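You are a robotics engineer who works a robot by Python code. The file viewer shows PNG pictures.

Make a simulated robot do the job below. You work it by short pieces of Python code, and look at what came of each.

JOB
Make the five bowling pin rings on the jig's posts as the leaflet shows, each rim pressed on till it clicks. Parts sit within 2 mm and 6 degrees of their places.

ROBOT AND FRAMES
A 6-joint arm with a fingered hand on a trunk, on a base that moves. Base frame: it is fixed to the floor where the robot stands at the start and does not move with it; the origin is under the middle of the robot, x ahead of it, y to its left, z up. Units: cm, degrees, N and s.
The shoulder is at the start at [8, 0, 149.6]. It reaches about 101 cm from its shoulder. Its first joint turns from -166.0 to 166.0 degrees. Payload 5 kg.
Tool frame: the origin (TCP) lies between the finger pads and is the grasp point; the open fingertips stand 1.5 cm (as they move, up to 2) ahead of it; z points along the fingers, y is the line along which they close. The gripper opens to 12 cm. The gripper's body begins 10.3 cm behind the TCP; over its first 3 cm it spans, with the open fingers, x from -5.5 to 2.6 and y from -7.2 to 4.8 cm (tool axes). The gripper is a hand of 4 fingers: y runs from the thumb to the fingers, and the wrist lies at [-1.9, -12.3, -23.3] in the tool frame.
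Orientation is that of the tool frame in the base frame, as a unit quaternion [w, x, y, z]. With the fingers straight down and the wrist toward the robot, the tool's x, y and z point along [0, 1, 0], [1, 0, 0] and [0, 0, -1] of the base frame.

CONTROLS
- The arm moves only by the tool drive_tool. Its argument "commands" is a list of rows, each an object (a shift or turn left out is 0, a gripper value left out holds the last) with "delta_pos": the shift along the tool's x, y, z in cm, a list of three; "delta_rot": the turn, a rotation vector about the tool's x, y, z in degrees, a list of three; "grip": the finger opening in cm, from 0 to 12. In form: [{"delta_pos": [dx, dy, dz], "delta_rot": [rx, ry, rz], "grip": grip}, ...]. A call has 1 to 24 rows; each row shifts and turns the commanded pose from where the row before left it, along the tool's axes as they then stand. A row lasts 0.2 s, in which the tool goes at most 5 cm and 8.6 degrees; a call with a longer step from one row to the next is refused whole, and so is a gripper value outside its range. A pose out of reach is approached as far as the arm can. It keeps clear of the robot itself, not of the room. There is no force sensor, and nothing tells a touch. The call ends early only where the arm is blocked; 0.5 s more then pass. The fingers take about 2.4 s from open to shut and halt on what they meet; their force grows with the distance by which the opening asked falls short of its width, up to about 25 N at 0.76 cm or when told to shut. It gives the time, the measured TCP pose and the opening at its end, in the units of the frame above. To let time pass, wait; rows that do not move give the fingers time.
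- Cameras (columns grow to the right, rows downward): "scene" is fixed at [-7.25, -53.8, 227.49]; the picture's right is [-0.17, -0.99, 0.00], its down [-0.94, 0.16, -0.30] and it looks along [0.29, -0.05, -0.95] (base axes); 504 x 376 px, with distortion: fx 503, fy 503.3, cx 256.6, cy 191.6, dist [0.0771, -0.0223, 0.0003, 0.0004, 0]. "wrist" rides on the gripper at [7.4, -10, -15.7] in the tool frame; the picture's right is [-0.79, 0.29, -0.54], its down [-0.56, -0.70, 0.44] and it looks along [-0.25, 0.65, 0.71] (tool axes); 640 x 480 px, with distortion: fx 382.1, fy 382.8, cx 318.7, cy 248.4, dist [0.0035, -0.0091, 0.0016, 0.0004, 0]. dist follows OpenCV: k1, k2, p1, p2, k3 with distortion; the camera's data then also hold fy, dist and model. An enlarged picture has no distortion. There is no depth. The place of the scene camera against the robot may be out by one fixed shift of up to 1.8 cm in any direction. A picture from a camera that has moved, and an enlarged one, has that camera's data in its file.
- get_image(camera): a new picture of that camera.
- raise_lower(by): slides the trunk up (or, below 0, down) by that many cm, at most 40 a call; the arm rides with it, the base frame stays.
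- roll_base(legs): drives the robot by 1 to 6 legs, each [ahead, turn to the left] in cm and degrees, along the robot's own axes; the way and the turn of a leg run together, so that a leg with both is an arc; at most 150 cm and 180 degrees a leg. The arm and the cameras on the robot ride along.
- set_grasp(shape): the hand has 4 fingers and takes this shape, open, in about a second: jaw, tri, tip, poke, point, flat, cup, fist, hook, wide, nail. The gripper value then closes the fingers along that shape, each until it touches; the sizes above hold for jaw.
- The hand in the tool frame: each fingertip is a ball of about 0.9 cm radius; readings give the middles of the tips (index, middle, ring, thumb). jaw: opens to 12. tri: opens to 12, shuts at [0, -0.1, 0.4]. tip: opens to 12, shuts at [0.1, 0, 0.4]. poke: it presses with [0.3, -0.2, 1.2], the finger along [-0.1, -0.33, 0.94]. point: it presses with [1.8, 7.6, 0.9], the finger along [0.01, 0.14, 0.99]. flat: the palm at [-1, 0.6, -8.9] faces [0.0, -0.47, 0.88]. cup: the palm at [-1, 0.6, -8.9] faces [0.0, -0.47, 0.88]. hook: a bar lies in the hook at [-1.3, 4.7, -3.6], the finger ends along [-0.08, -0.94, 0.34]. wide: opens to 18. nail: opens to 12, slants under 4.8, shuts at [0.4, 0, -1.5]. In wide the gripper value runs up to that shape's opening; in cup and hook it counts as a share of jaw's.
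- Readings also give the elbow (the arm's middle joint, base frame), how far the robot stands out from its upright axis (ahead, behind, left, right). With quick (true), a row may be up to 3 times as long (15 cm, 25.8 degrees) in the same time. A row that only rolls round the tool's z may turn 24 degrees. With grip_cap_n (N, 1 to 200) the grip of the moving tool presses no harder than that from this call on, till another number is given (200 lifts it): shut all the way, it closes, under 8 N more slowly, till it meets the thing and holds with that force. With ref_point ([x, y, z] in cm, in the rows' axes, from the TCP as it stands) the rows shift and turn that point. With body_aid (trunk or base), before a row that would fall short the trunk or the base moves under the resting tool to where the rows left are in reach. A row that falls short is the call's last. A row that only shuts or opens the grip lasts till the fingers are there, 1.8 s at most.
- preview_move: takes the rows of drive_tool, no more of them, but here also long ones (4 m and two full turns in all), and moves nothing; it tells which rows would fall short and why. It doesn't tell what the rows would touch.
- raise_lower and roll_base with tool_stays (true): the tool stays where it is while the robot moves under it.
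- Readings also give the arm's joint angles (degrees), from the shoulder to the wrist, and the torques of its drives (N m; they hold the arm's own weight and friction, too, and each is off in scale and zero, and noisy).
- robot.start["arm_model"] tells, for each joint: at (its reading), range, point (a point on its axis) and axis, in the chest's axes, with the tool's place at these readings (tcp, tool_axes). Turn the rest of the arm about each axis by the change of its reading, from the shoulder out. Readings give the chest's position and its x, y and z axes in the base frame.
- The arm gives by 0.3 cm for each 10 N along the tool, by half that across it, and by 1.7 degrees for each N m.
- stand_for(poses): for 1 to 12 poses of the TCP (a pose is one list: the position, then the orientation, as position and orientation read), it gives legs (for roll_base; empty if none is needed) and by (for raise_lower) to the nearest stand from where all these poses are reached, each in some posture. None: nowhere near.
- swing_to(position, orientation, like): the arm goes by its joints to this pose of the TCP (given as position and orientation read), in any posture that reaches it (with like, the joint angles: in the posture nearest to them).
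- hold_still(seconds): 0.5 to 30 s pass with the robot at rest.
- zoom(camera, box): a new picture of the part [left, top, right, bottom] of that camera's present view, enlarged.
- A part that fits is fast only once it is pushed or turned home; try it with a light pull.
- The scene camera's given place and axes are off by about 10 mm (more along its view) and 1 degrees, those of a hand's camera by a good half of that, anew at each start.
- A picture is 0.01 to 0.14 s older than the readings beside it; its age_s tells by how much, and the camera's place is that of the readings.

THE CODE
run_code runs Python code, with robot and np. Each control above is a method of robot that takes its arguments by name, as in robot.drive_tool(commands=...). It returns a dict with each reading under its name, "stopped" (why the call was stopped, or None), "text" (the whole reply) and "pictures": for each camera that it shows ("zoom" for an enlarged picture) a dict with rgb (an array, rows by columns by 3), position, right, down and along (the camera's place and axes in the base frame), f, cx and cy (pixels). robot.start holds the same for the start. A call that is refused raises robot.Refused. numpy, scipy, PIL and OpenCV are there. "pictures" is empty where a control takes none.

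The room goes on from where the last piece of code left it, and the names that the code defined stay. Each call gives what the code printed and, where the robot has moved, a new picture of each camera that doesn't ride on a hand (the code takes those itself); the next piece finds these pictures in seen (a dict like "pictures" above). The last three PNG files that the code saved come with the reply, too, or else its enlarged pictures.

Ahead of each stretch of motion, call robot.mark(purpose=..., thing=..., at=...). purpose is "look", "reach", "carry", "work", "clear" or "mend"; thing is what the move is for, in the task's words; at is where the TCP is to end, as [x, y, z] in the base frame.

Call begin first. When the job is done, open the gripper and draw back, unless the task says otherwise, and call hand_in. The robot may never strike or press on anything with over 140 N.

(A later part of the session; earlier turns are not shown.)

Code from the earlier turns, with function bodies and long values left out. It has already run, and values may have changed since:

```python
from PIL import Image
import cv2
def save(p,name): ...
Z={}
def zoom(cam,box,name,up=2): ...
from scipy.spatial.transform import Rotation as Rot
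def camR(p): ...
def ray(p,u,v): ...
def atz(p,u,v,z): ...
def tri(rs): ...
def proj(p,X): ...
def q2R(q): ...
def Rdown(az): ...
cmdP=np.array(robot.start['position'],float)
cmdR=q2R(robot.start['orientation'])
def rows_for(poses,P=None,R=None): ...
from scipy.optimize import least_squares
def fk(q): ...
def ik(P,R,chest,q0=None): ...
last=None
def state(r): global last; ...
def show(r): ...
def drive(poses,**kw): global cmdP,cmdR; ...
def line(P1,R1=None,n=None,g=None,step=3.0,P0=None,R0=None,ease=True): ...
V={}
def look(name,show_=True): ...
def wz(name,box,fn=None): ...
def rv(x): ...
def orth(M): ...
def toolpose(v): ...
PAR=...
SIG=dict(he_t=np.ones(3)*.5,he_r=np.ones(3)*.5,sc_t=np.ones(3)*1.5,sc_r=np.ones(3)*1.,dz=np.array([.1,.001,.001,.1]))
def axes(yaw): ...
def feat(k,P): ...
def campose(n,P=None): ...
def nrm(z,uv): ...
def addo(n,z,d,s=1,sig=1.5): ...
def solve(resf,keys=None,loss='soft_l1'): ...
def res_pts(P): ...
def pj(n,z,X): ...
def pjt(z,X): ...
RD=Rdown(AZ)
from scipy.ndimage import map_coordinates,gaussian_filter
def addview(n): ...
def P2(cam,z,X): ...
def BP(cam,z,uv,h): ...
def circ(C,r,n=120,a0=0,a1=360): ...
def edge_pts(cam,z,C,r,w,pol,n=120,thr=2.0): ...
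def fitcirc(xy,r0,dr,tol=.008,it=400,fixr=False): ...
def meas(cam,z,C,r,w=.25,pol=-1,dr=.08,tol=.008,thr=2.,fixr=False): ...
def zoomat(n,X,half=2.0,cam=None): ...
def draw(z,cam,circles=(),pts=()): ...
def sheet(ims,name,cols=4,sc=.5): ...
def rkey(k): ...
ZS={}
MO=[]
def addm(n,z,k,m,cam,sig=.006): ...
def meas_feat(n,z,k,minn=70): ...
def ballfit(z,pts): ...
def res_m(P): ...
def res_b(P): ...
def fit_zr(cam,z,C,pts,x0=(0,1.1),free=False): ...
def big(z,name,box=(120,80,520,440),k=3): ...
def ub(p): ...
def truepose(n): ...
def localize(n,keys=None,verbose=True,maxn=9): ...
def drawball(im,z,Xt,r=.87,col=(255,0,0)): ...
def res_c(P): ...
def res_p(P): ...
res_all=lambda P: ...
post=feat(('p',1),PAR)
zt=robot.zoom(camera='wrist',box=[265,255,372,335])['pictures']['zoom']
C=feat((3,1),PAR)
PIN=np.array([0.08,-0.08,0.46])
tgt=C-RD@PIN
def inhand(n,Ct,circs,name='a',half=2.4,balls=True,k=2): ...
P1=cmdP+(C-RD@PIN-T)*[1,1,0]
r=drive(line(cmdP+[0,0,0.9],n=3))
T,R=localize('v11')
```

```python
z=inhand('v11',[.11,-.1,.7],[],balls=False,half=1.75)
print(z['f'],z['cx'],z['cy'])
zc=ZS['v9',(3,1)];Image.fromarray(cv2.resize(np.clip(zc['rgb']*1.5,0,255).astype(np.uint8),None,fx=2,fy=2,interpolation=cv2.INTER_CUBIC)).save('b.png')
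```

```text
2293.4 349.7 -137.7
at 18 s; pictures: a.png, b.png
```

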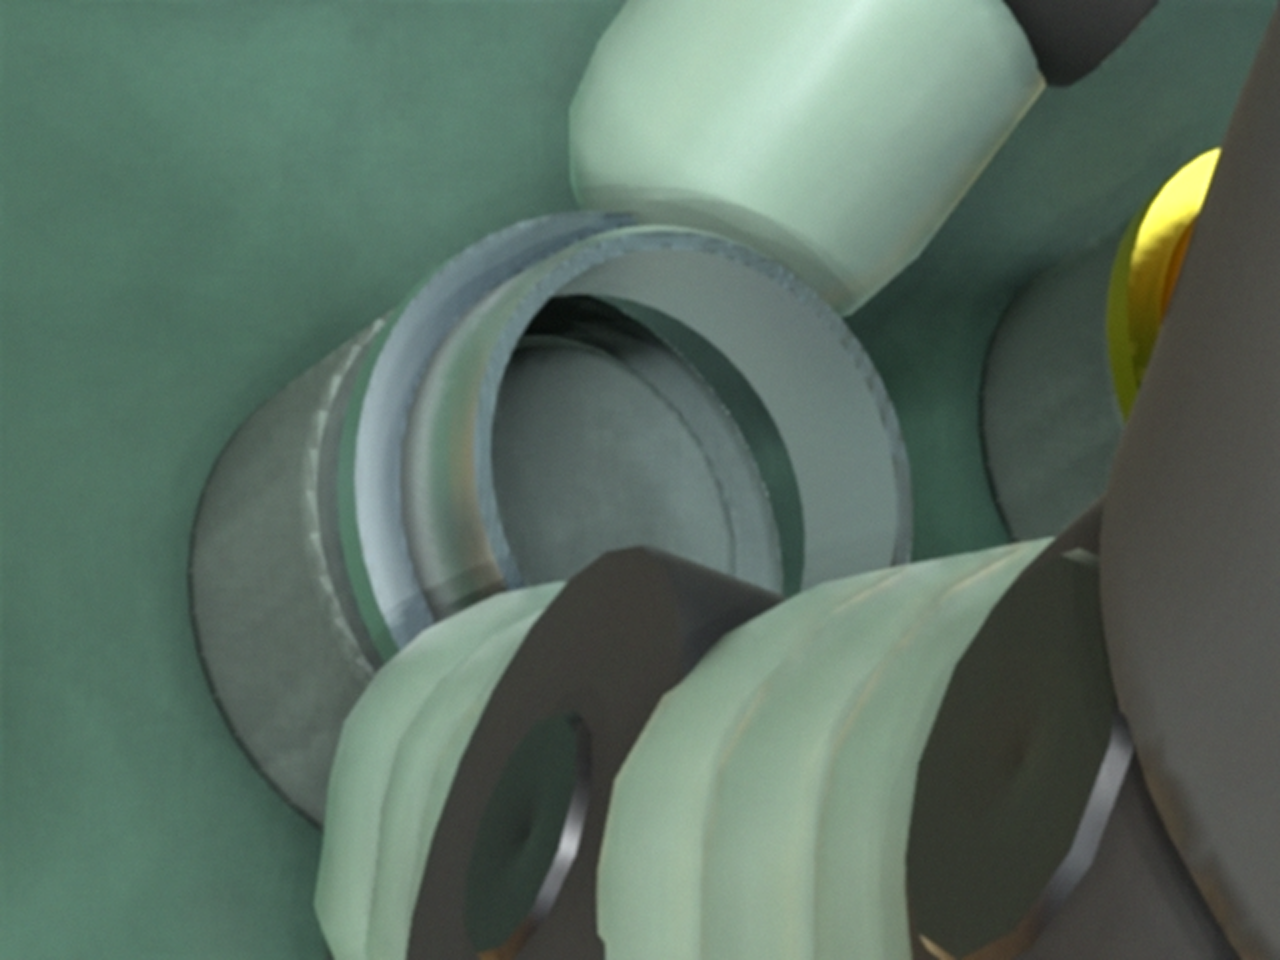

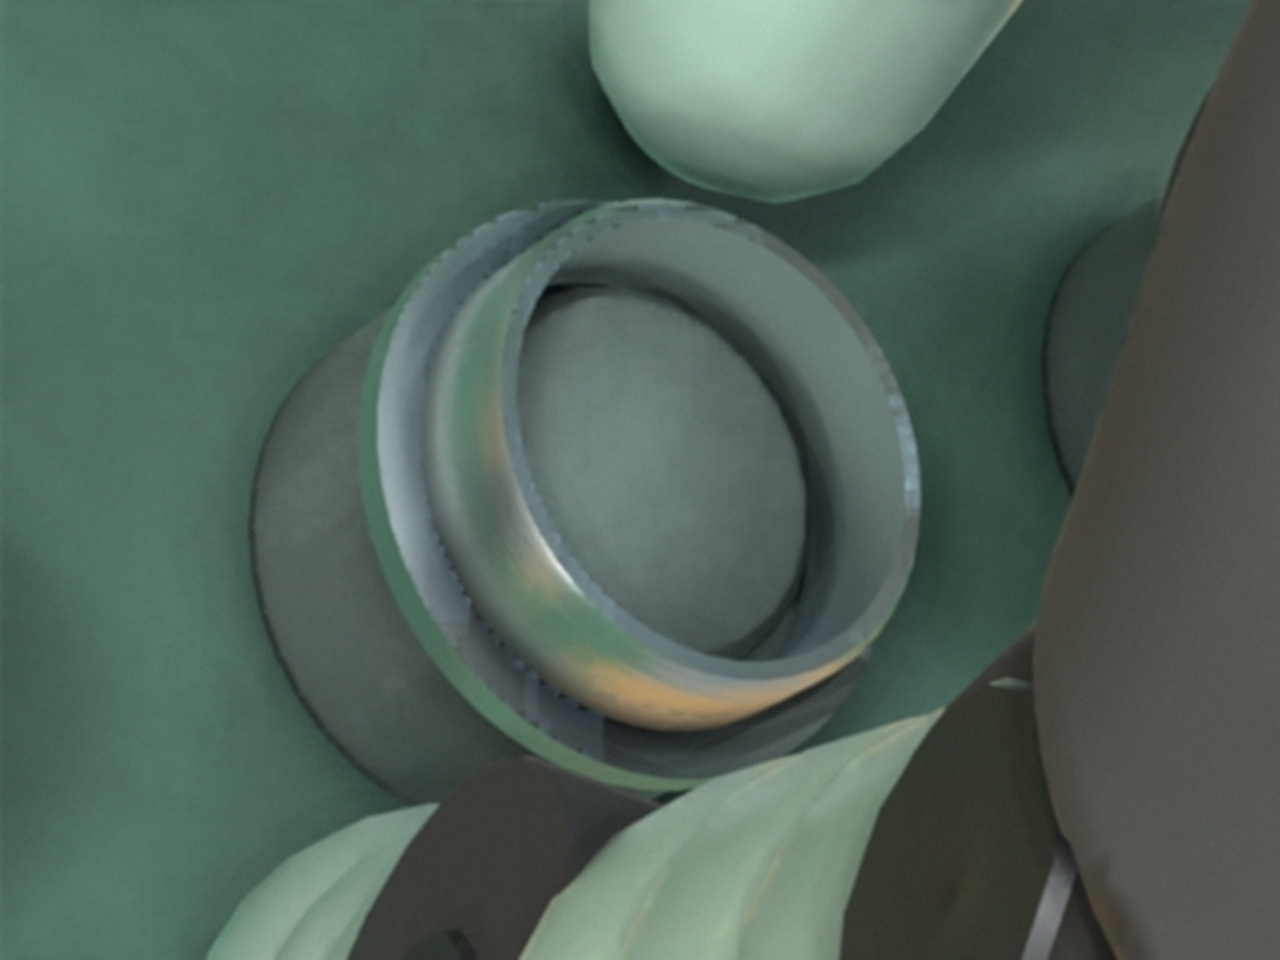

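```python
def ringres(cam,z,uv,Cc,Rm,h,r):
    # pixel distance of points from the projected circle
    pc=P2(cam,z,Cc+(circ([0,0,h],r,360))@Rm.T)
    d=np.linalg.norm(uv[:,None]-pc[None],axis=2);i=d.argmin(1)
    t=pc[(i+1)%360]-pc[i-1];t/=np.linalg.norm(t,axis=1)[:,None]
    e=uv-pc[i];return e[:,0]*t[:,1]-e[:,1]*t[:,0]
pts9=dict(A=[(520,380),(535,300),(570,250),(650,212),(740,238),(830,310),(885,400),(905,490),(890,580),(840,640),(760,660),(690,648),(620,605),(560,530),(527,450)],
B=[(660,198),(780,242),(860,320),(905,410),(920,490),(905,590),(870,645)],C=[(378,430),(392,335),(430,268),(500,215),(385,510),(420,595),(480,682),(560,748),(660,779)],
D=[(360,440),(372,530),(410,625),(470,705),(550,765),(650,790)],E=[(424,440),(435,520),(470,600),(530,670),(610,718),(690,731),(770,708)],F=[(600,284),(690,308),(770,370),(820,460),(833,540)])
def coremodel(x): ri,ro,rf,ht,hf,hb=x;return dict(A=(ht,ri),B=(ht,ro),C=(hf,rf),D=(hb,rf),E=(hf,ro),F=(hb,ri))
cam=campose('v9');C=feat((3,1),PAR)
def f(x):
    M=coremodel(x[2:]);return np.concatenate([ringres(cam,zc,np.array(p)/2-.25,C+[x[0],x[1],0],np.eye(3),*M[k]) for k,p in pts9.items()]+[x[:2]/.04])
s=least_squares(f,[0,0,.98,1.07,1.32,.61,0,-.12],loss='soft_l1');print(np.round(s.x,3).tolist(),np.std(s.fun));CM=coremodel(s.x[2:])
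pts11=dict(A=[(492,440),(500,380),(530,320),(570,280),(620,256),(670,250),(740,265),(800,305),(860,370),(893,450),(898,520),(505,530),(522,580)],B=[(660,228),(750,250),(830,305),(885,385),(911,490),(911,550)],
C=[(356,470),(365,400),(395,325),(440,272),(500,230),(580,212),(362,560),(380,615)],D=[(338,480),(345,560),(372,635),(350,400)],E=[(403,470),(412,410),(410,550),(430,605),(450,335),(490,295)],F=[(620,303),(700,340),(760,405),(797,490),(805,550)])
cam=campose('v11');T,R=truepose('v11');z=V['v11']['zh']
def f(x):
    return np.concatenate([ringres(cam,z,np.array(p)/2-.25,T+R@x[:3],rv(R@[x[3],x[4],0]),*CM[k]) for k,p in pts11.items()])
s=least_squares(f,[.1,-.1,.7,0,0],loss='soft_l1');print(s.x,np.std(s.fun),np.sqrt(np.diag(np.linalg.inv(s.jac.T@s.jac))))
```

```text
[-0.028, -0.003, 0.998, 1.106, 1.34, 0.498, -0.089, -0.217] 2.696832086935438
[ 0.18 -0.39  0.44 -4.76  1.11] 1.079738158287455 [0.02 0.04 0.06 0.44 0.38]
at 18 s; pictures: none, as the robot has not moved
```

```python
cam=campose('v9')
def f(x):
    M=coremodel(x[5:]);return np.concatenate([ringres(cam,zc,np.array(p)/2-.25,C+[x[0],x[1],0],rv([x[2],x[3],0]),*M[k]) for k,p in pts9.items()]+[x[:2]/.04,x[2:5]/2])
s=least_squares(f,[0,0,0,0,0,.98,1.07,1.32,.61,0,-.12],loss='soft_l1');print(np.round(s.x,3).tolist(),np.std(s.fun));print(s.fun)
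M=coremodel(s.x[5:])
im=cv2.resize(np.clip(zc['rgb']*1.5,0,255).astype(np.uint8),None,fx=2,fy=2,interpolation=cv2.INTER_CUBIC)
for k,(h,r_) in M.items():
    for uv in P2(cam,zc,C+[s.x[0],s.x[1],0]+circ([0,0,h],r_,90)@rv([s.x[2],s.x[3],0]).T)*2+.5: cv2.circle(im,(int(uv[0]),int(uv[1])),1,(255,255,0),-1)
for p in pts9.values():
    for uv in p: cv2.circle(im,uv,3,(255,0,0),-1)
Image.fromarray(im).save('a.png')
```

```text
[-0.03, -0.004, 1.231, 0.84, -0.0, 1.006, 1.107, 1.345, 0.493, -0.105, -0.22] 2.693006702935954
[  2.1    0.12  -1.46  -4.51  -0.11   1.25   0.81   0.18  -0.72  -0.4    1.8    0.78   0.59   1.51   1.63  -0.59   0.97   0.93   1.61   1.94   1.23
   0.12   1.68   1.2    1.06  -0.17  -0.18   0.88   0.17  -0.49   1.86  -0.61  -1.29  -2.6   -3.38  -3.21   0.7    0.61  -0.48  -1.44  -1.39  -0.86
  -0.18  -0.86   0.47  -4.53  -9.34 -10.54  -9.75  -0.75  -0.09   0.62   0.42  -0.  ]
at 18 s; pictures: a.png
```

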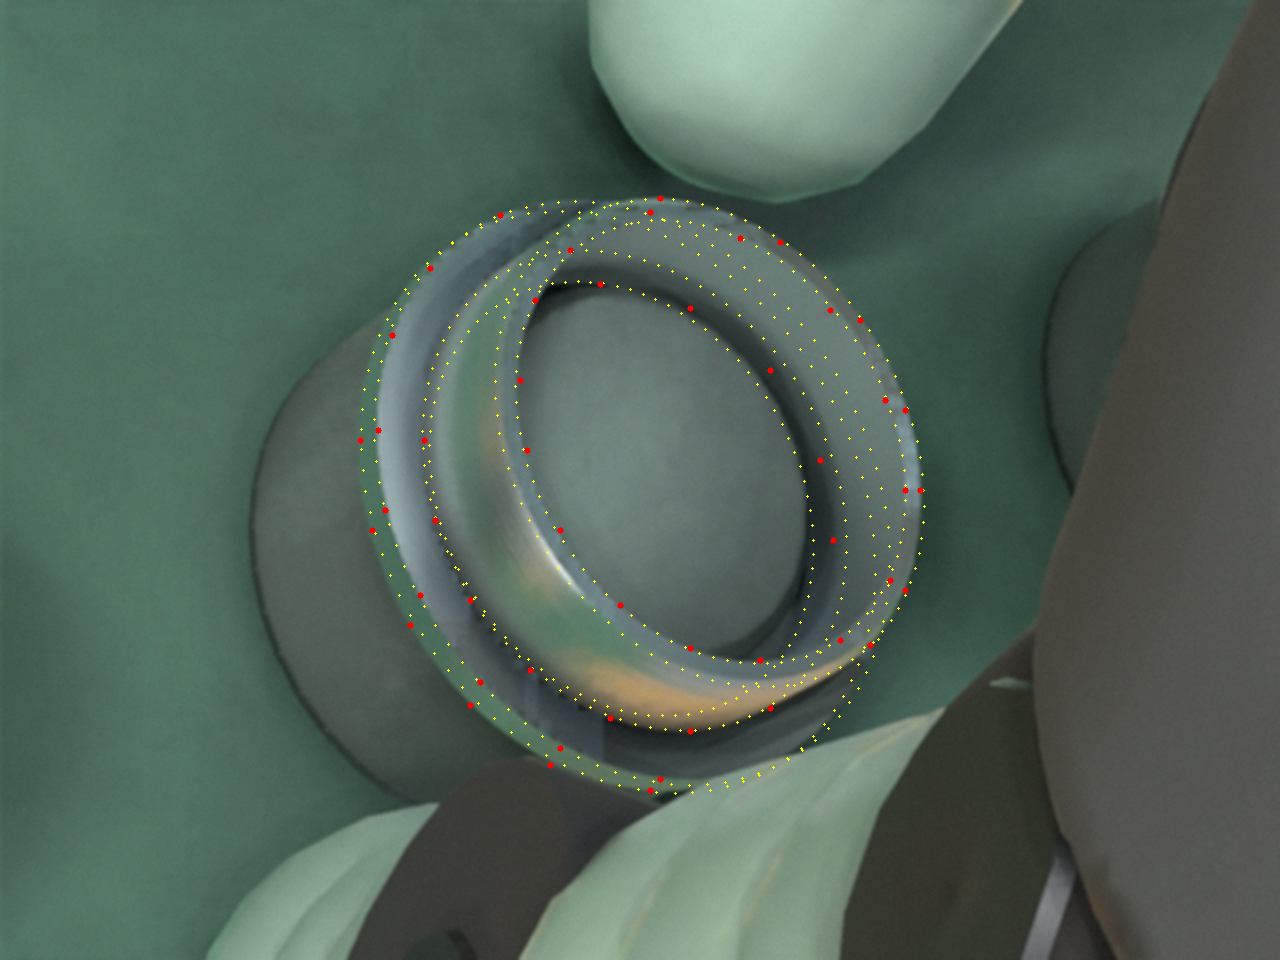

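```python
def edge_near(cam,z,Cc,Rm,h,r,w,arc=None,n=120,thr=1.5,g=None,mask=None):
    # strongest colour edge within w px of the projected circle, along its normal; arc: (from,to) deg relative to the direction toward the camera
    if g is None: g=gaussian_filter(z['rgb'].astype(float),(.8,.8,0))
    dc=Rm.T@(cam[0]-Cc);a0=np.degrees(np.arctan2(dc[1],dc[0]))
    lo,hi=arc or (0,360);m=max(6,int(n*(hi-lo)/360))
    pc=P2(cam,z,Cc+circ([0,0,h],r,m,a0+lo,a0+hi)@Rm.T);pt=P2(cam,z,Cc+circ([0,0,h],r,m,a0+lo+.5,a0+hi+.5)@Rm.T)-pc
    pt/=np.linalg.norm(pt,axis=1)[:,None];nn=np.c_[pt[:,1],-pt[:,0]]
    s=np.arange(-w,w+.01,.25);out=[]
    for p,nv,t in zip(pc,nn,pt):
        if p.min()<w+3 or p[0]>g.shape[1]-w-4 or p[1]>g.shape[0]-w-4: continue
        if mask is not None and mask[int(p[1]),int(p[0])]: continue
        pr=0
        for o in(-1.5,0,1.5):
            uv=p+s[:,None]*nv+o*t;pr=pr+np.array([map_coordinates(g[...,c],[uv[:,1],uv[:,0]],order=1) for c in range(3)])/3
        sc=np.linalg.norm(np.gradient(gaussian_filter(pr,(0,2),mode='nearest'),axis=1),axis=0)*4/1.73
        sw=sc*np.exp(-.5*(s/w)**2)
        pk=[i for i in range(1,len(s)-1) if sc[i]>=sc[i-1] and sc[i]>sc[i+1] and sc[i]>thr]
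        if not pk: continue
        i=max(pk,key=lambda i:sw[i]);f=.5*(sc[i-1]-sc[i+1])/(sc[i-1]-2*sc[i]+sc[i+1])
        out.append(p+(s[i]+f*.25)*nv)
    return np.array(out).reshape(-1,2)
def calib(k,views,x0,model,arcs,ws=(5,3,2,2),name=None):
    C=feat(k,PAR);x=np.r_[0,0,x0]
    for w in ws:
        M=model(x[2:]);D=[]
        for n,z in views:
            cam=campose(n)
            for key,arc in arcs.items():
                e=edge_near(cam,z,C+[x[0],x[1],0],np.eye(3),*M[key],w*min(1,z['f']/np.linalg.norm(C-cam[0])/90+.3),arc)
                if len(e): D.append((cam,z,e,key))
        def f(x):
            M=model(x[2:]);return np.concatenate([ringres(cam,z,e,C+[x[0],x[1],0],np.eye(3),*M[key]) for cam,z,e,key in D])
        s=least_squares(f,x,loss='cauchy',f_scale=.7);x=s.x
    print(k,np.round(x,3).tolist(),'med res',np.median(np.abs(s.fun)).round(2))
    return x
def coremodel(x): ri,ro,rf,ht,hf,hb=x;return dict(A=(ht,ri),B=(ht,ro),C=(hf,rf),D=(hb,rf),E=(hf,ro),F=(hb,ri))
CARC=dict(A=(0,360),B=(110,250),C=(-100,100),D=(-70,70),E=(-70,70))
vs=[(n,z) for (n,k),z in ZS.items() if k==(3,0) and n in('v3','v4','v7','v9')]+[('v2',V['v2']['z'][3]),('S',Z['trayB'])]
x=calib((3,0),vs,[.985,1.075,1.32,.6,0,-.12],coremodel,CARC)
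ims=[]
for n,z in vs:
    M=coremodel(x[2:]);ims.append(cv2.resize(draw(z,campose(n),[(feat((3,0),PAR)+[x[0],x[1],M[k][0]],M[k][1],(255,0,0)) for k in 'ACD']),(640,480)))
sheet(ims,'a',3,.75)
```

```text
(3, 0) [0.001, -0.006, 0.988, 1.074, 1.319, 0.59, -0.015, -0.169] med res 0.3
at 18 s; pictures: a.png
```

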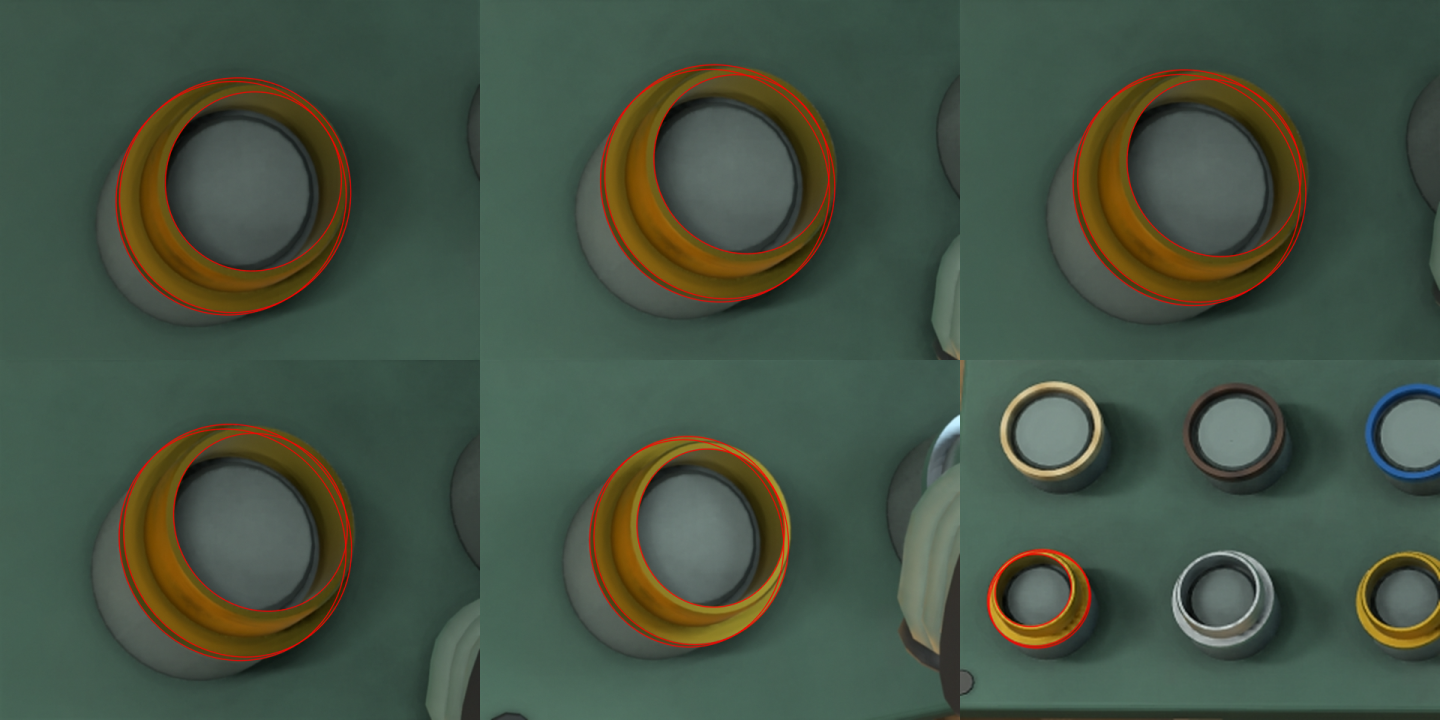

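```python
CM=coremodel([.988,1.074,1.319,.59,-.015,-.165])
def bandmodel(x): ri,ro,ht,hb=x;return dict(A=(ht,ri),B=(ht,ro),D=(hb,ro),F=(hb,ri))
BARC=dict(A=(0,360),B=(0,360),D=(-65,65))
for k in [(2,0),(1,0),(2,1),(1,1)]:
    vs=[(n,z) for (n,kk),z in ZS.items() if kk==k and n in('v3','v4','v9')]+[('S',Z['trayA'])]
    x=calib(k,vs,[1.16,1.32,.2,-.15],bandmodel,BARC)
for k in [(0,0),(0,1)]:
    vs=[(n,z) for (n,kk),z in ZS.items() if kk==k and n in('v3','v4','v9')]+[('S',Z['trayA'])]
    x=calib(k,vs,[1.0,1.32,.2,.03],bandmodel,BARC)
def thumbmask(z):
    return None
def fitpart(n,z,M,arcs,x0,ws=(8,5,3,2),prior=None,mask=None,fixtilt=False):
    cam=campose(n);T,R=truepose(n);x=np.array(x0,float);g=gaussian_filter(z['rgb'].astype(float),(.8,.8,0))
    def pose(x): return T+R@x[:3],rv(R@[x[3],x[4],0])
    for w in ws:
        D=[(edge_near(cam,z,*pose(x),*M[k],w,a,g=g,mask=mask),k) for k,a in arcs.items()];D=[d for d in D if len(d[0])]
        def f(x):
            o=[ringres(cam,z,e,*pose(x),*M[k]) for e,k in D]
            if prior is not None: o.append(np.clip((x-prior[0])/prior[1],-50,50))
            return np.concatenate(o)
        s=least_squares(f,x,loss='cauchy',f_scale=max(.6,w/4));x=s.x
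    inl=int((np.abs(s.fun)<1).sum())
    return x,inl,len(s.fun),pose(x)
def overlay(n,z,pose,M,keys,name='a',k=2):
    im=cv2.resize(np.clip(z['rgb']*1.5,0,255).astype(np.uint8),None,fx=k,fy=k,interpolation=cv2.INTER_CUBIC)
    for kk in keys:
        for uv in (P2(campose(n),z,pose[0]+circ([0,0,M[kk][0]],M[kk][1],72)@pose[1].T)+.5)*k-.5: cv2.circle(im,(int(uv[0]*16),int(uv[1]*16)),20,(255,0,255),-1,cv2.LINE_AA,4)
    if name: Image.fromarray(im).save(name+'.png')
    return im
T,R=truepose('v9');print('v9 peg',R.T@(C-T))
x,i,m,po=fitpart('v9',zc,CM,CARC,np.r_[R.T@(C-T),0,0]);print(x,i,m)
z=V['v11']['zh'];CARC2=dict(CARC,F=(130,230))
x,i,m,po=fitpart('v11',z,CM,CARC2,[.18,-.39,.5,-4.8,1.1],ws=(10,6,3,2));print(x,i,m)
overlay('v11',z,po,CM,'ABCDF')
```

```text
(2, 0) [0.004, -0.003, 1.168, 1.323, 0.192, -0.2] med res 0.13
(1, 0) [0.005, -0.003, 1.167, 1.323, 0.195, -0.201] med res 0.17
(2, 1) [0.001, -0.001, 1.169, 1.319, 0.194, -0.196] med res 0.15
(1, 1) [0.002, -0.003, 1.167, 1.323, 0.197, -0.195] med res 0.15
(0, 0) [-0.003, 0.001, 0.992, 1.316, 0.184, 0.016] med res 0.31
(0, 1) [-0.002, -0.0, 0.985, 1.32, 0.191, 0.02] med res 0.22
v9 peg [-0.04  0.05  0.46]
[-0.   -0.03  0.43  0.06  0.17] 269 304
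[ 0.2  -0.37  0.5  -6.59  0.67] 207 221
at 18 s; pictures: a.png
```

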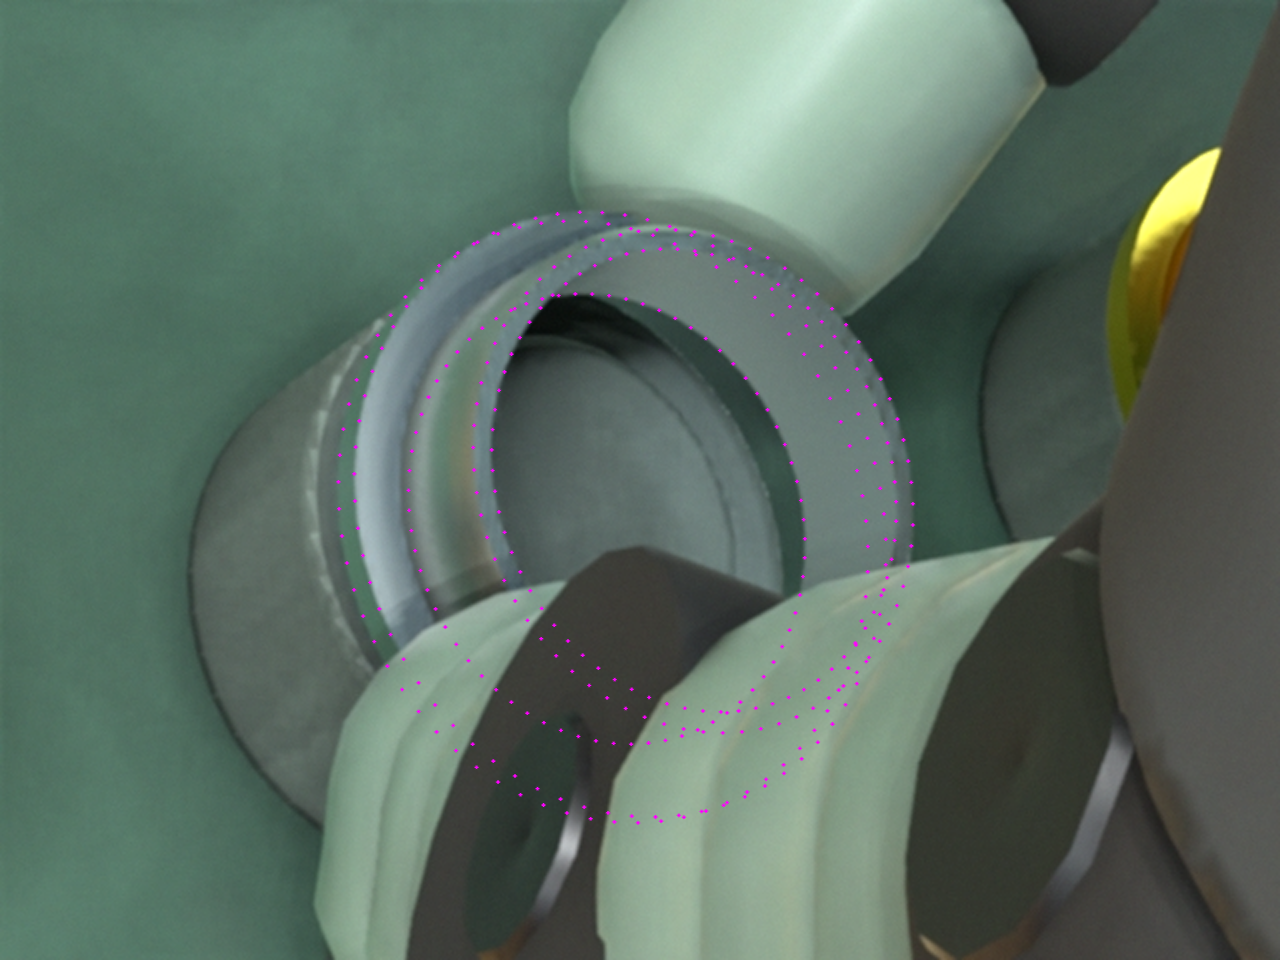

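```python
for nm,z,uv in (('v9',ZS['v9',(3,1)],(525,757)),('v5',ZS['v5',(3,1)],(570,670)),('v10',V['v10']['zh'],(600,595)),('v7',ZS['v7',(3,1)],(625,549)),('v11',V['v11']['zh'],(640,546)),('v8 shut',zt,(625,572))):
    print(nm,np.round(nrm(z,np.array(uv)/2)[0],4).tolist())
# index: leftmost corner of the pad mesh
for nm,z,uv in (('v9',ZS['v9',(3,1)],(589,10)),('v5',ZS['v5',(3,1)],(531,108)),('v10',V['v10']['zh'],(564,165)),('v7',ZS['v7',(3,1)],(568,105)),('v11',V['v11']['zh'],(570,115)),('v8 shut',zt,(454,405))):
    print(nm,np.round(nrm(z,np.array(uv)/2)[0],4).tolist())
zz=dict(f=1,cx=0,cy=0)
print(np.round(pjt(zz,[[0.05,y,.5] for y in (2.7,2,1.5,.9)]),4).tolist())
```

```text
v9 [-0.0256, 0.2209]
v5 [-0.0242, 0.2121]
v10 [-0.0147, 0.187]
v7 [-0.012, 0.1781]
v11 [-0.013, 0.1791]
v8 shut [-0.0038, 0.1418]
v9 [-0.0116, 0.0581]
v5 [-0.0327, 0.0896]
v10 [-0.0237, 0.0797]
v7 [-0.0245, 0.0813]
v11 [-0.0282, 0.0851]
v8 shut [-0.0412, 0.1052]
[[0.0317, 0.0589], [0.0231, 0.0833], [0.0167, 0.1013], [0.0087, 0.1237]]
at 18 s; pictures: none, as the robot has not moved
```

```python
BM=bandmodel([1.168,1.322,.195,-.2]);RM=bandmodel([.988,1.319,.19,.02])
def arc(P1,R1,up,g=None,n=None,step=3.0):
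    P0=cmdP.copy();P1=np.array(P1,float);D=np.linalg.norm((P1-P0)[:2])
    n=n or int(max(4,np.ceil(D/step)+2))
    rvv=Rot.from_matrix(cmdR.T@R1).as_rotvec();out=[]
    B=[P0,np.r_[P0[:2],up],np.r_[P0[:2],up],np.r_[P1[:2],up],np.r_[P1[:2],up],P1]
    from math import comb
    for i in range(1,n+1):
        s=i/n;p=sum(comb(5,j)*s**j*(1-s)**(5-j)*B[j] for j in range(6))
        out.append((p,cmdR@Rot.from_rotvec(rvv*(3*s*s-2*s**3)).as_matrix(),g))
    return out
xh=x.copy();T,R=truepose('v11')
Rpart=R.T@po[1]   # part axes in tool
ax=Rpart[:,2]
def level(ax,Rbase=RD):
    w=Rbase@ax;v=np.cross(w,[0,0,1.]);return Rot.from_rotvec(v/np.linalg.norm(v)*np.arcsin(np.linalg.norm(v))).as_matrix()@Rbase
R1=level(ax);print(np.degrees(Rot.from_matrix(RD.T@R1).as_rotvec()))
post=feat(('p',1),PAR)
P1=post+[0,0,.85]-R1@xh[:3]-np.array([.1,-.1,0])
print(robot.preview_move(commands=rows_for([(P1-[0,0,1.5],R1,None)]))['text'][:120])
path=arc(P1,R1,90.8);print(np.array([p[0] for p in path]))
```

```text
[ 6.75 -0.46 -0.  ]
every row is in reach
fingertips at the last pose, as now bent (base frame): [[36.7, -26.4, 87.5], [35.0, -26.4, 94.8], 
[[ 43.69 -30.96  89.98]
 [ 42.2  -29.91  90.53]
 [ 39.72 -28.17  90.7 ]
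 [ 37.24 -26.43  90.64]
 [ 35.75 -25.38  90.33]
 [ 35.44 -25.17  89.62]]
at 18 s; pictures: scene
```

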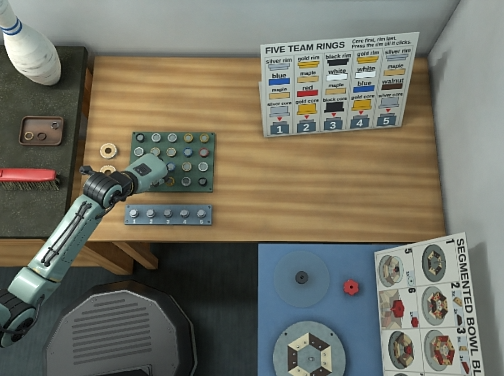

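```python
r=drive(path);show(r)
look('v12');T,R=localize('v12')
z=zoomat('v12',T+R@xh[:3],1.75);V['v12']['zh']=z
x,i,m,po=fitpart('v12',z,CM,CARC2,xh,ws=(14,8,4,2));print(x,i,m,'core-post',po[0]-post,'axis',po[1][:,2])
overlay('v12',z,po,CM,'ACDF')
```

```text
t 19.7 pos [35.36, -25.28, 89.65] err [-0.08 -0.11  0.03] roterr [ 0.27 -0.03  0.04] w 2.23 stop None
  tips [[0.18, 1.7, 0.5], [-1.19, -0.29, -6.66], [-3.35, -0.57, -7.57], [0.0, -1.86, 0.32]] tq [-0.24, 9.06, 0.98, 9.8, -0.09, 0.86, 0.05]
v12 11 feats rms 0.47 true-cmd [-0.04 -0.17 -0.11] rot vs RD [ 6.93 -0.44  0.01] true-read [ 0.05 -0.06 -0.14]
[ 0.2  -0.38  0.5   0.48 -0.21] 207 230 core-post [-0.14 -0.07  0.74] axis [ 0.01 -0.    1.  ]
at 20 s; pictures: scene, v12.png, a.png
```

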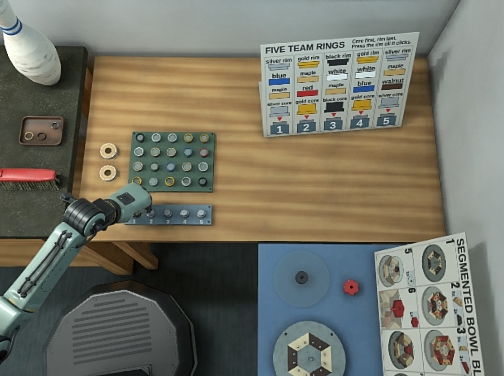

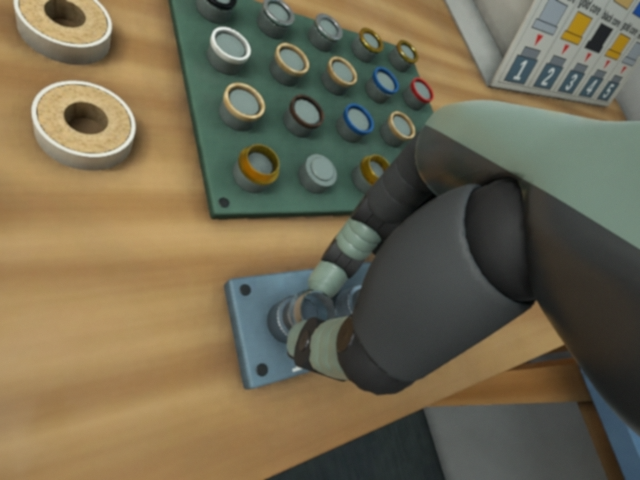

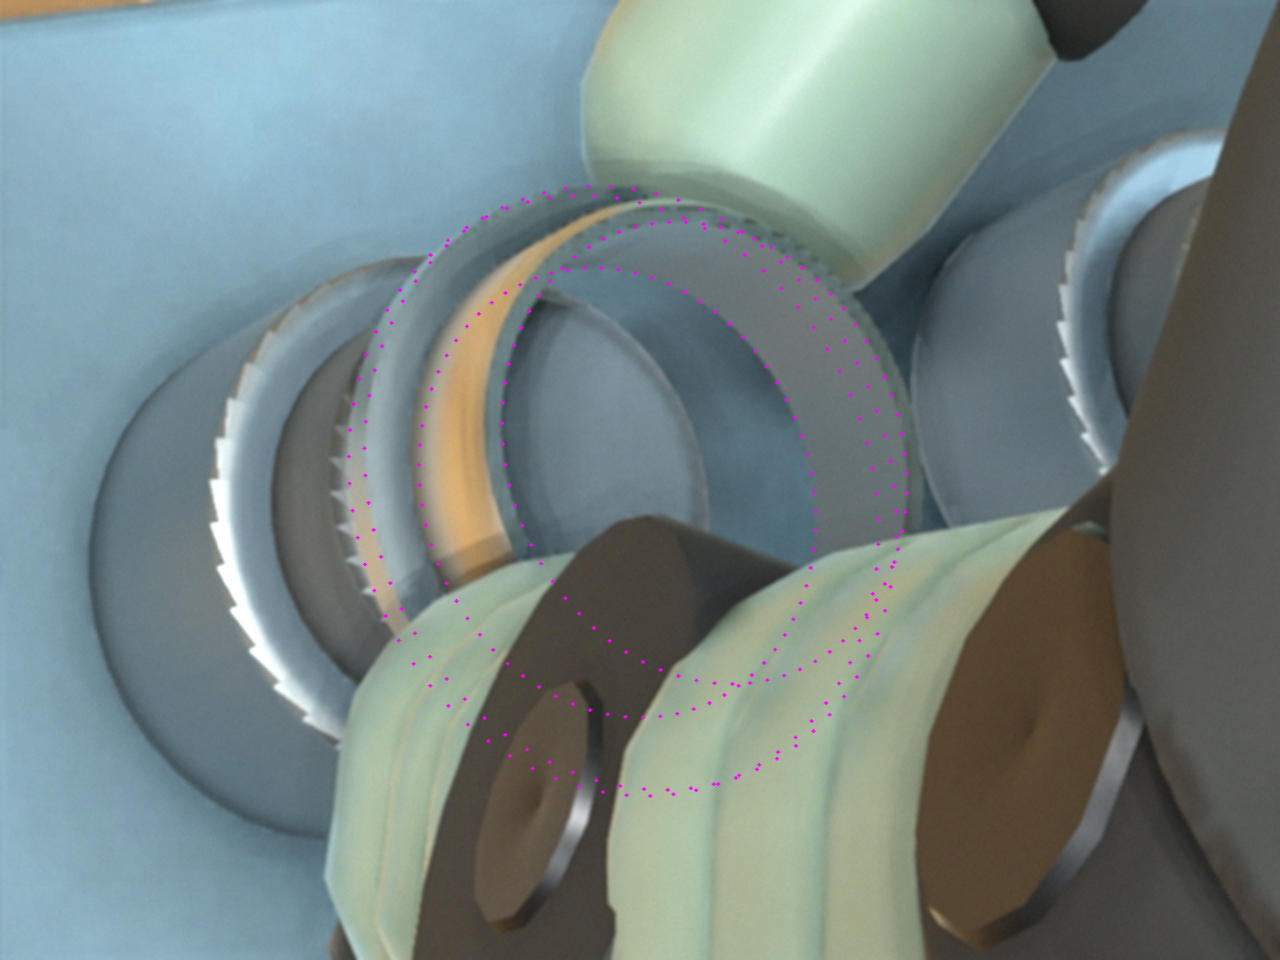

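```python
MO[:]=[o for o in MO if not(o[1][0]=='p' and o[0]!='S' and not isinstance(o[1],str))]
for n in V:
    if 't_'+n in SIG: SIG['t_'+n]=np.ones(3)*.07
SIG['jig']=None;del SIG['jig']
jz=PAR['jig'][2]
res_all=lambda P:np.r_[res_m(P),res_b(P),res_c(P),res_p(P),(P['jig'][2]-P['jTR'][2]-2.05)/.01]
s,sd=solve(res_all)
for k in ['he_t','he_r','tray','jig','jTL','jTR','jBL','jBR','sTL']: print(k,np.round(PAR[k],3).tolist(),sd[k])
print('screw mean',np.mean([PAR[k] for k in('jTL','jTR','jBL','jBR')],0),feat(('p',3),PAR))
def postmodel(x): rp,rb,ht,hs,hb=x;return dict(T=(ht,rp),P=(hs,rp),B=(hb,rb))
PARC=dict(T=(120,240),P=(-70,70),B=(-65,65))
x0=[.92,1.22,-.08,-.65,-2.05]
ZS['v12',('p',1)]=zoomat('v12',feat(('p',1),PAR)-[0,0,.8],2.0)
for k in [('p',4),('p',5),('p',1)]:
    vs=[(n,z) for (n,kk),z in ZS.items() if kk==k and n in('v3','v4','v8','v9','v12') and z is not None]+[('S',Z['jigA'])]
    x=calib(k,vs,x0,postmodel,PARC,ws=(8,5,3,2))
    M=postmodel(x[2:]);ims=[cv2.resize(draw(z,campose(n),[(feat(k,PAR)+[x[0],x[1],M[j][0]],M[j][1],(255,0,0)) for j in 'TPB']),(640,480)) for n,z in vs]
    sheet(ims,'p%d'%k[1],3,.7)
```

```text
he_t [-0.61, -0.74, 0.159] [0.07 0.07 0.08]
he_r [-0.426, -0.252, 0.564] [0.1  0.09 0.14]
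tray [58.516, -28.61, 87.444, -9.414] [0.05 0.08 0.09 0.18]
jig [35.418, -24.774, 88.32, -9.457] [0.06 0.08 0.09 0.22]
jTL [37.949, -23.075, 86.271] [0.06 0.08 0.09]
jTR [34.117, -46.159, 86.27] [0.07 0.08 0.09]
jBL [33.606, -22.353, 86.271] [0.06 0.08 0.09]
jBR [29.775, -45.439, 86.27] [0.07 0.09 0.09]
sTL [60.761, -26.758, 86.094] [0.05 0.09 0.09]
screw mean [ 33.86 -34.26  86.27] [ 33.84 -34.24  88.32]
('p', 4) [0.027, 0.007, 0.957, 1.243, -0.061, -0.662, -2.052] med res 0.31
('p', 5) [0.034, 0.014, 0.949, 1.243, -0.03, -0.663, -2.048] med res 0.43
('p', 1) [0.013, -0.034, 0.955, 1.242, -0.101, -0.729, -2.12] med res 0.24
at 20 s; pictures: p4.png, p5.png, p1.png
```

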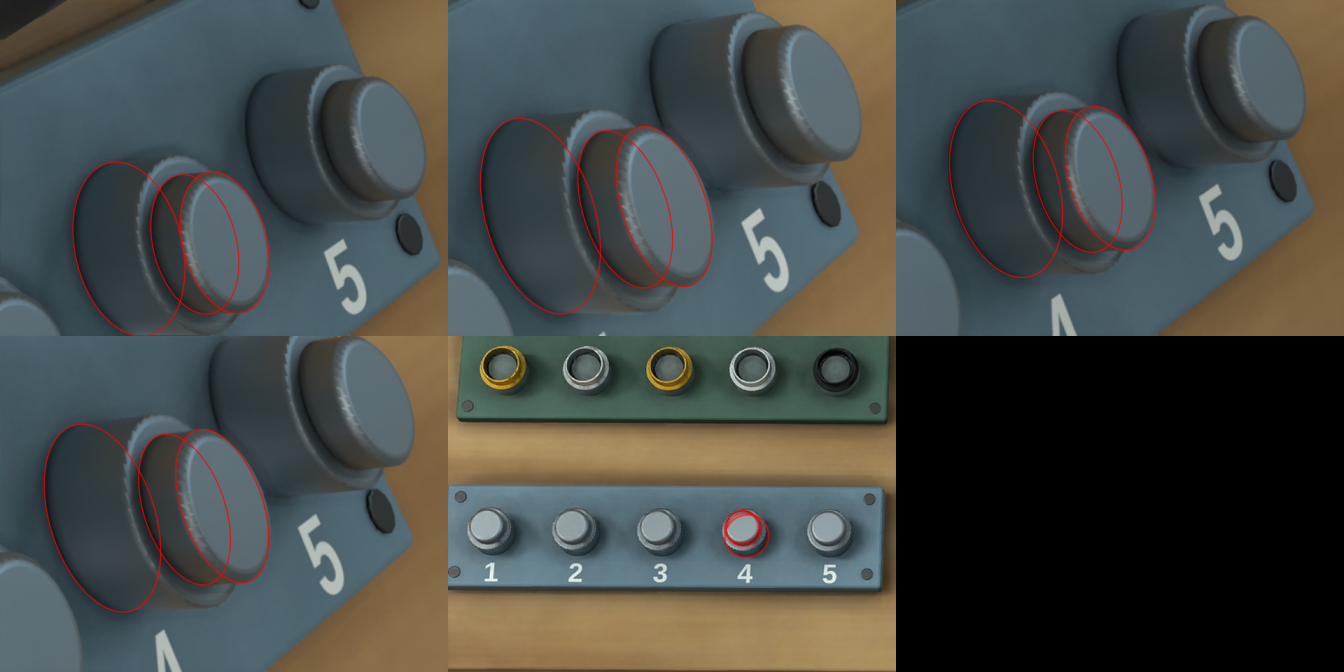

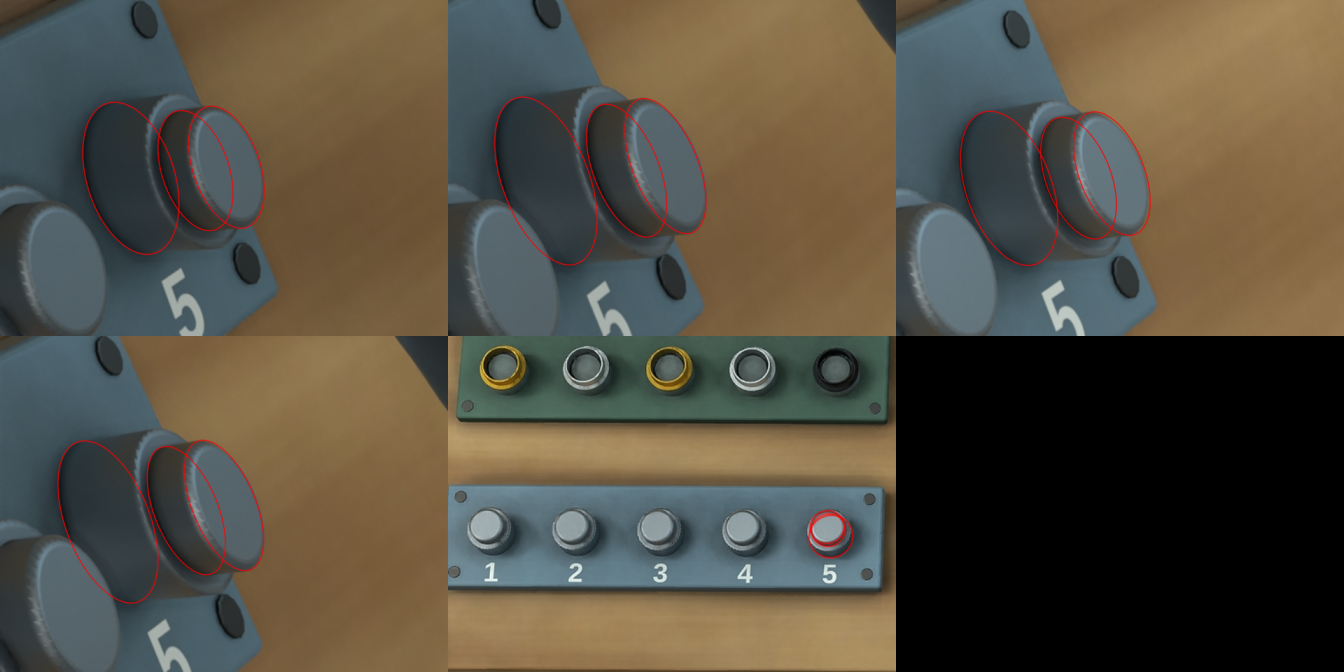

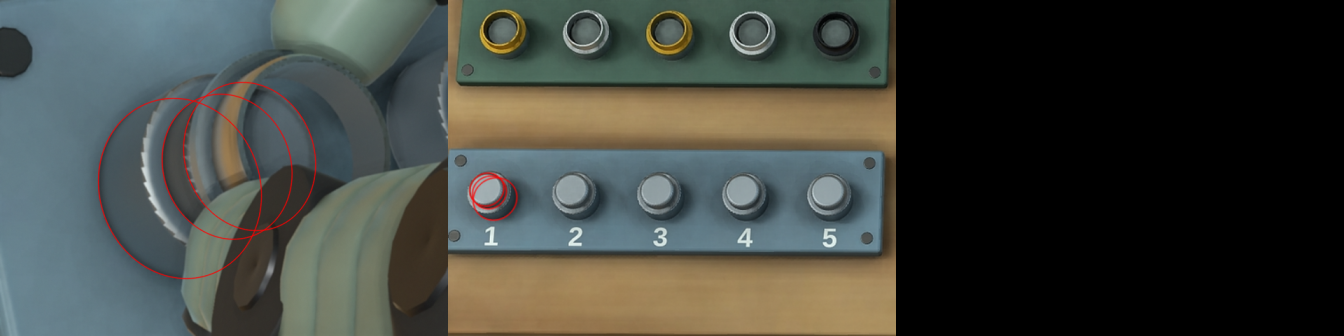

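```python
def POST(i):
    c=np.mean([PAR[k] for k in('jTL','jTR','jBL','jBR')],0);u,_=axes(PAR['jig'][3])
    p=c+u*4.8*(i-3);p[2]=c[2]+2.05-0.68;return p   # shoulder level
BUSY=set(('p',i) for i in range(1,6))
def measure_held(n,M,arcs,xh,ws=(6,4,2),show_=True,keys='ACDF'):
    look(n,False);T,R=localize(n,verbose=False)
    z=zoomat(n,T+R@xh[:3],1.75);V[n]['zh']=z
    x,i,m,po=fitpart(n,z,M,arcs,xh,ws=ws)
    if show_: overlay(n,z,po,M,keys,k=1.5)
    return x,i,m,po,T,R
x,i,m,po=fitpart('v12',V['v12']['zh'],CM,CARC2,[.2,-.38,.5,.5,-.2]);print(x,po[0]-POST(1));xh=x
d=POST(1)+[0,0,.66+.2+.12]-po[0];print(d)
r=drive(line(cmdP+d,n=2));show(r)
x,i,m,po,T,R=measure_held('v13',CM,CARC2,xh);print(x,i,m,'core-post',np.round(po[0]-POST(1),3).tolist(),'true-cmd',T-cmdP)
```

```text
[ 0.22 -0.38  0.49  0.49 -0.21] [-0.18 -0.06  1.44]
[ 0.18  0.06 -0.46]
t 20.6 pos [35.65, -25.18, 89.16] err [ 0.02 -0.07 -0.  ] roterr [0.38 0.   0.04] w 2.3 stop None
  tips [[0.18, 1.7, 0.5], [-1.19, -0.29, -6.66], [-3.35, -0.57, -7.57], [0.27, -1.9, 0.29]] tq [-0.18, 8.11, 0.1, 9.64, -0.07, 1.19, 0.04]
[ 0.29 -0.37  0.49  0.36 -0.11] 175 207 core-post [0.107, 0.119, 1.024] true-cmd [-0.02 -0.07 -0.06]
at 21 s; pictures: scene, a.png
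```

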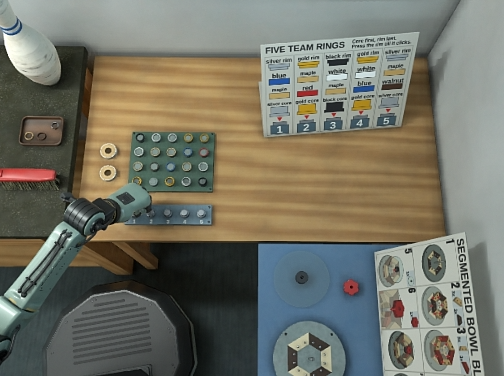

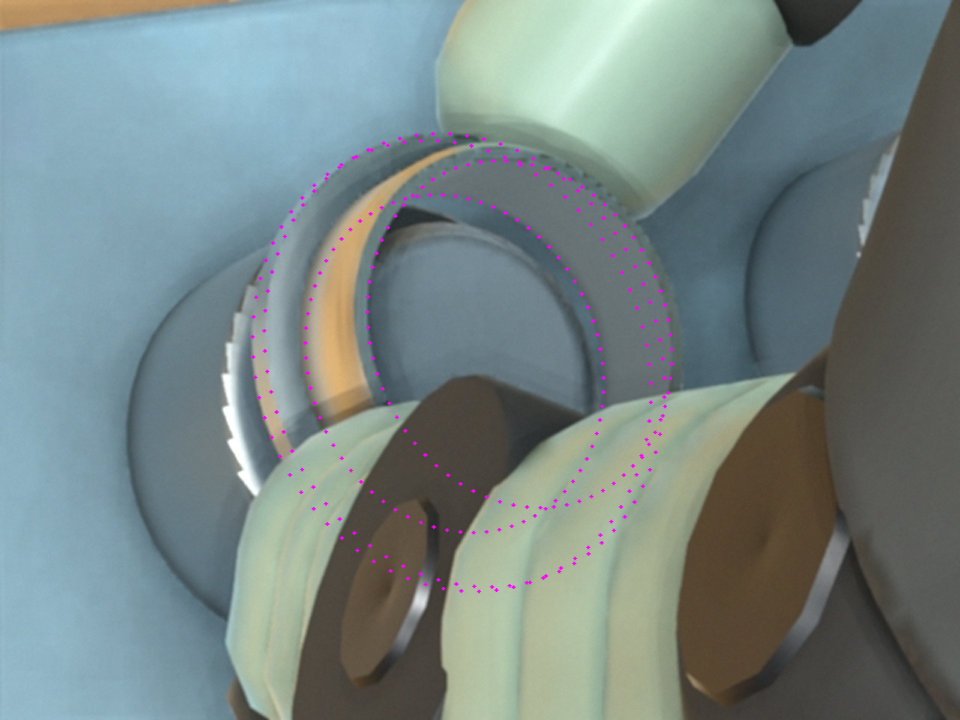

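```python
xh=x
d=(POST(1)-po[0])*[1,1,0]
r=drive([(cmdP+d,cmdR,None),(cmdP+d,cmdR,None)],grip_cap_n=2);show(r)
x,i,m,po,T,R=measure_held('v14',CM,CARC2,xh,ws=(20,14,8,4,2));print(x,i,m,'core-post',np.round(po[0]-POST(1),3).tolist(),'true-cmd',T-cmdP)
```

```text
t 21.5 pos [35.64, -25.28, 89.04] err [ 0.12 -0.05 -0.12] roterr [0.38 0.   0.04] w 1.83 stop None
  tips [[0.1, 1.87, 0.53], [-1.05, -0.35, -6.32], [-3.29, -0.71, -7.17], [0.12, -1.97, 0.31]] tq [-0.04, 7.7, 0.42, 9.82, -0.01, 0.91, -0.01]
[ 0.21 -0.32  0.62  0.73 -0.43] 187 214 core-post [0.068, -0.067, 0.852] true-cmd [ 0.08 -0.06 -0.09]
at 21 s; pictures: scene, a.png
```

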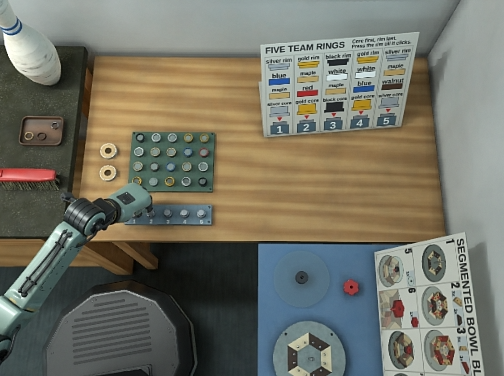

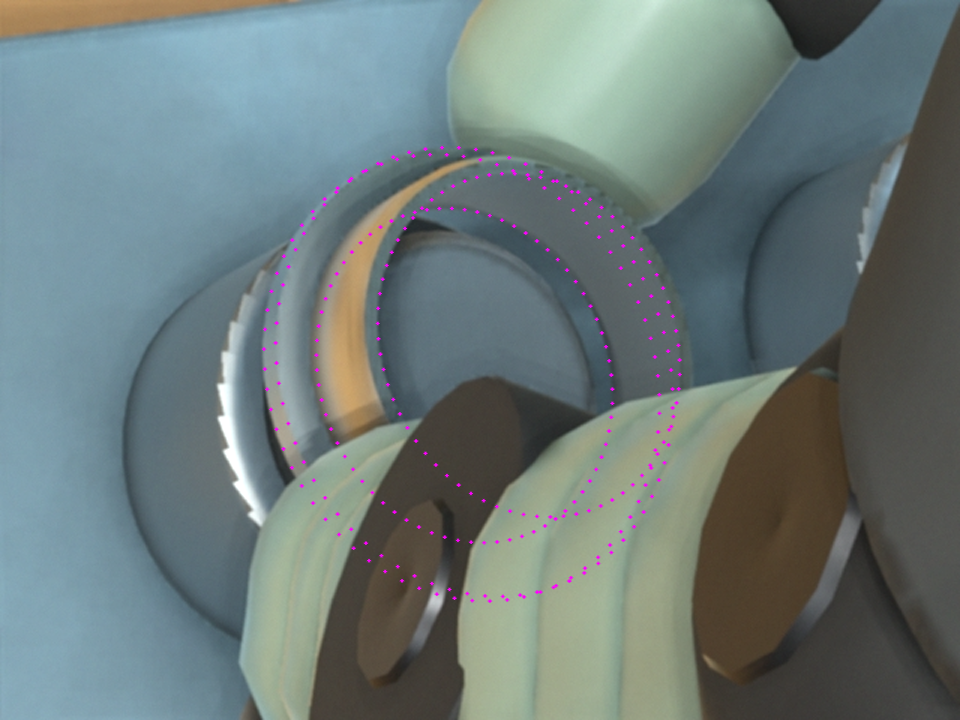

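```python
zs=zoomat('S',po[0],3);cam=campose('S')
im=draw(zs,cam,[(po[0]+[0,0,-.1],1.32,(255,0,0))]);Image.fromarray(cv2.resize(im,None,fx=2,fy=2,interpolation=cv2.INTER_CUBIC)).save('b.png')
z=V['v14']['zh']
for n in ('v11','v12','v13','v14'):
    z=V[n]['zh']
    for x0 in ([.2,-.38,.5,0,0],[.15,-.3,.62,0,0],[.27,-.45,.38,0,0]):
        if n=='v11': x0[3]=-6.5
        x,i,m,po_=fitpart(n,z,CM,CARC2,x0,ws=(10,6,3,2,2));print(n,np.round(x,3).tolist(),i,m)
z=V['v14']['zh'];Image.fromarray(cv2.resize(np.clip(z['rgb']*1.5,0,255).astype(np.uint8),None,fx=2,fy=2,interpolation=cv2.INTER_CUBIC)).save('a.png')
```

```text
v11 [0.219, -0.381, 0.487, -6.632, 0.68] 201 219
v11 [0.219, -0.381, 0.487, -6.632, 0.681] 200 219
v11 [0.218, -0.381, 0.487, -6.632, 0.68] 201 219
v12 [0.218, -0.376, 0.492, 0.521, -0.239] 210 230
v12 [0.218, -0.376, 0.492, 0.521, -0.239] 210 230
v12 [0.218, -0.377, 0.491, 0.516, -0.236] 209 230
v13 [0.278, -0.355, 0.51, 0.46, -0.211] 183 209
v13 [0.279, -0.355, 0.51, 0.437, -0.162] 182 205
v13 [0.277, -0.353, 0.513, 0.448, -0.194] 183 208
v14 [0.221, -0.331, 0.601, 1.069, -0.453] 189 210
v14 [0.221, -0.33, 0.602, 1.038, -0.446] 191 211
v14 [0.22, -0.328, 0.605, 1.005, -0.446] 191 212
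at 21 s; pictures: b.png, a.png
```

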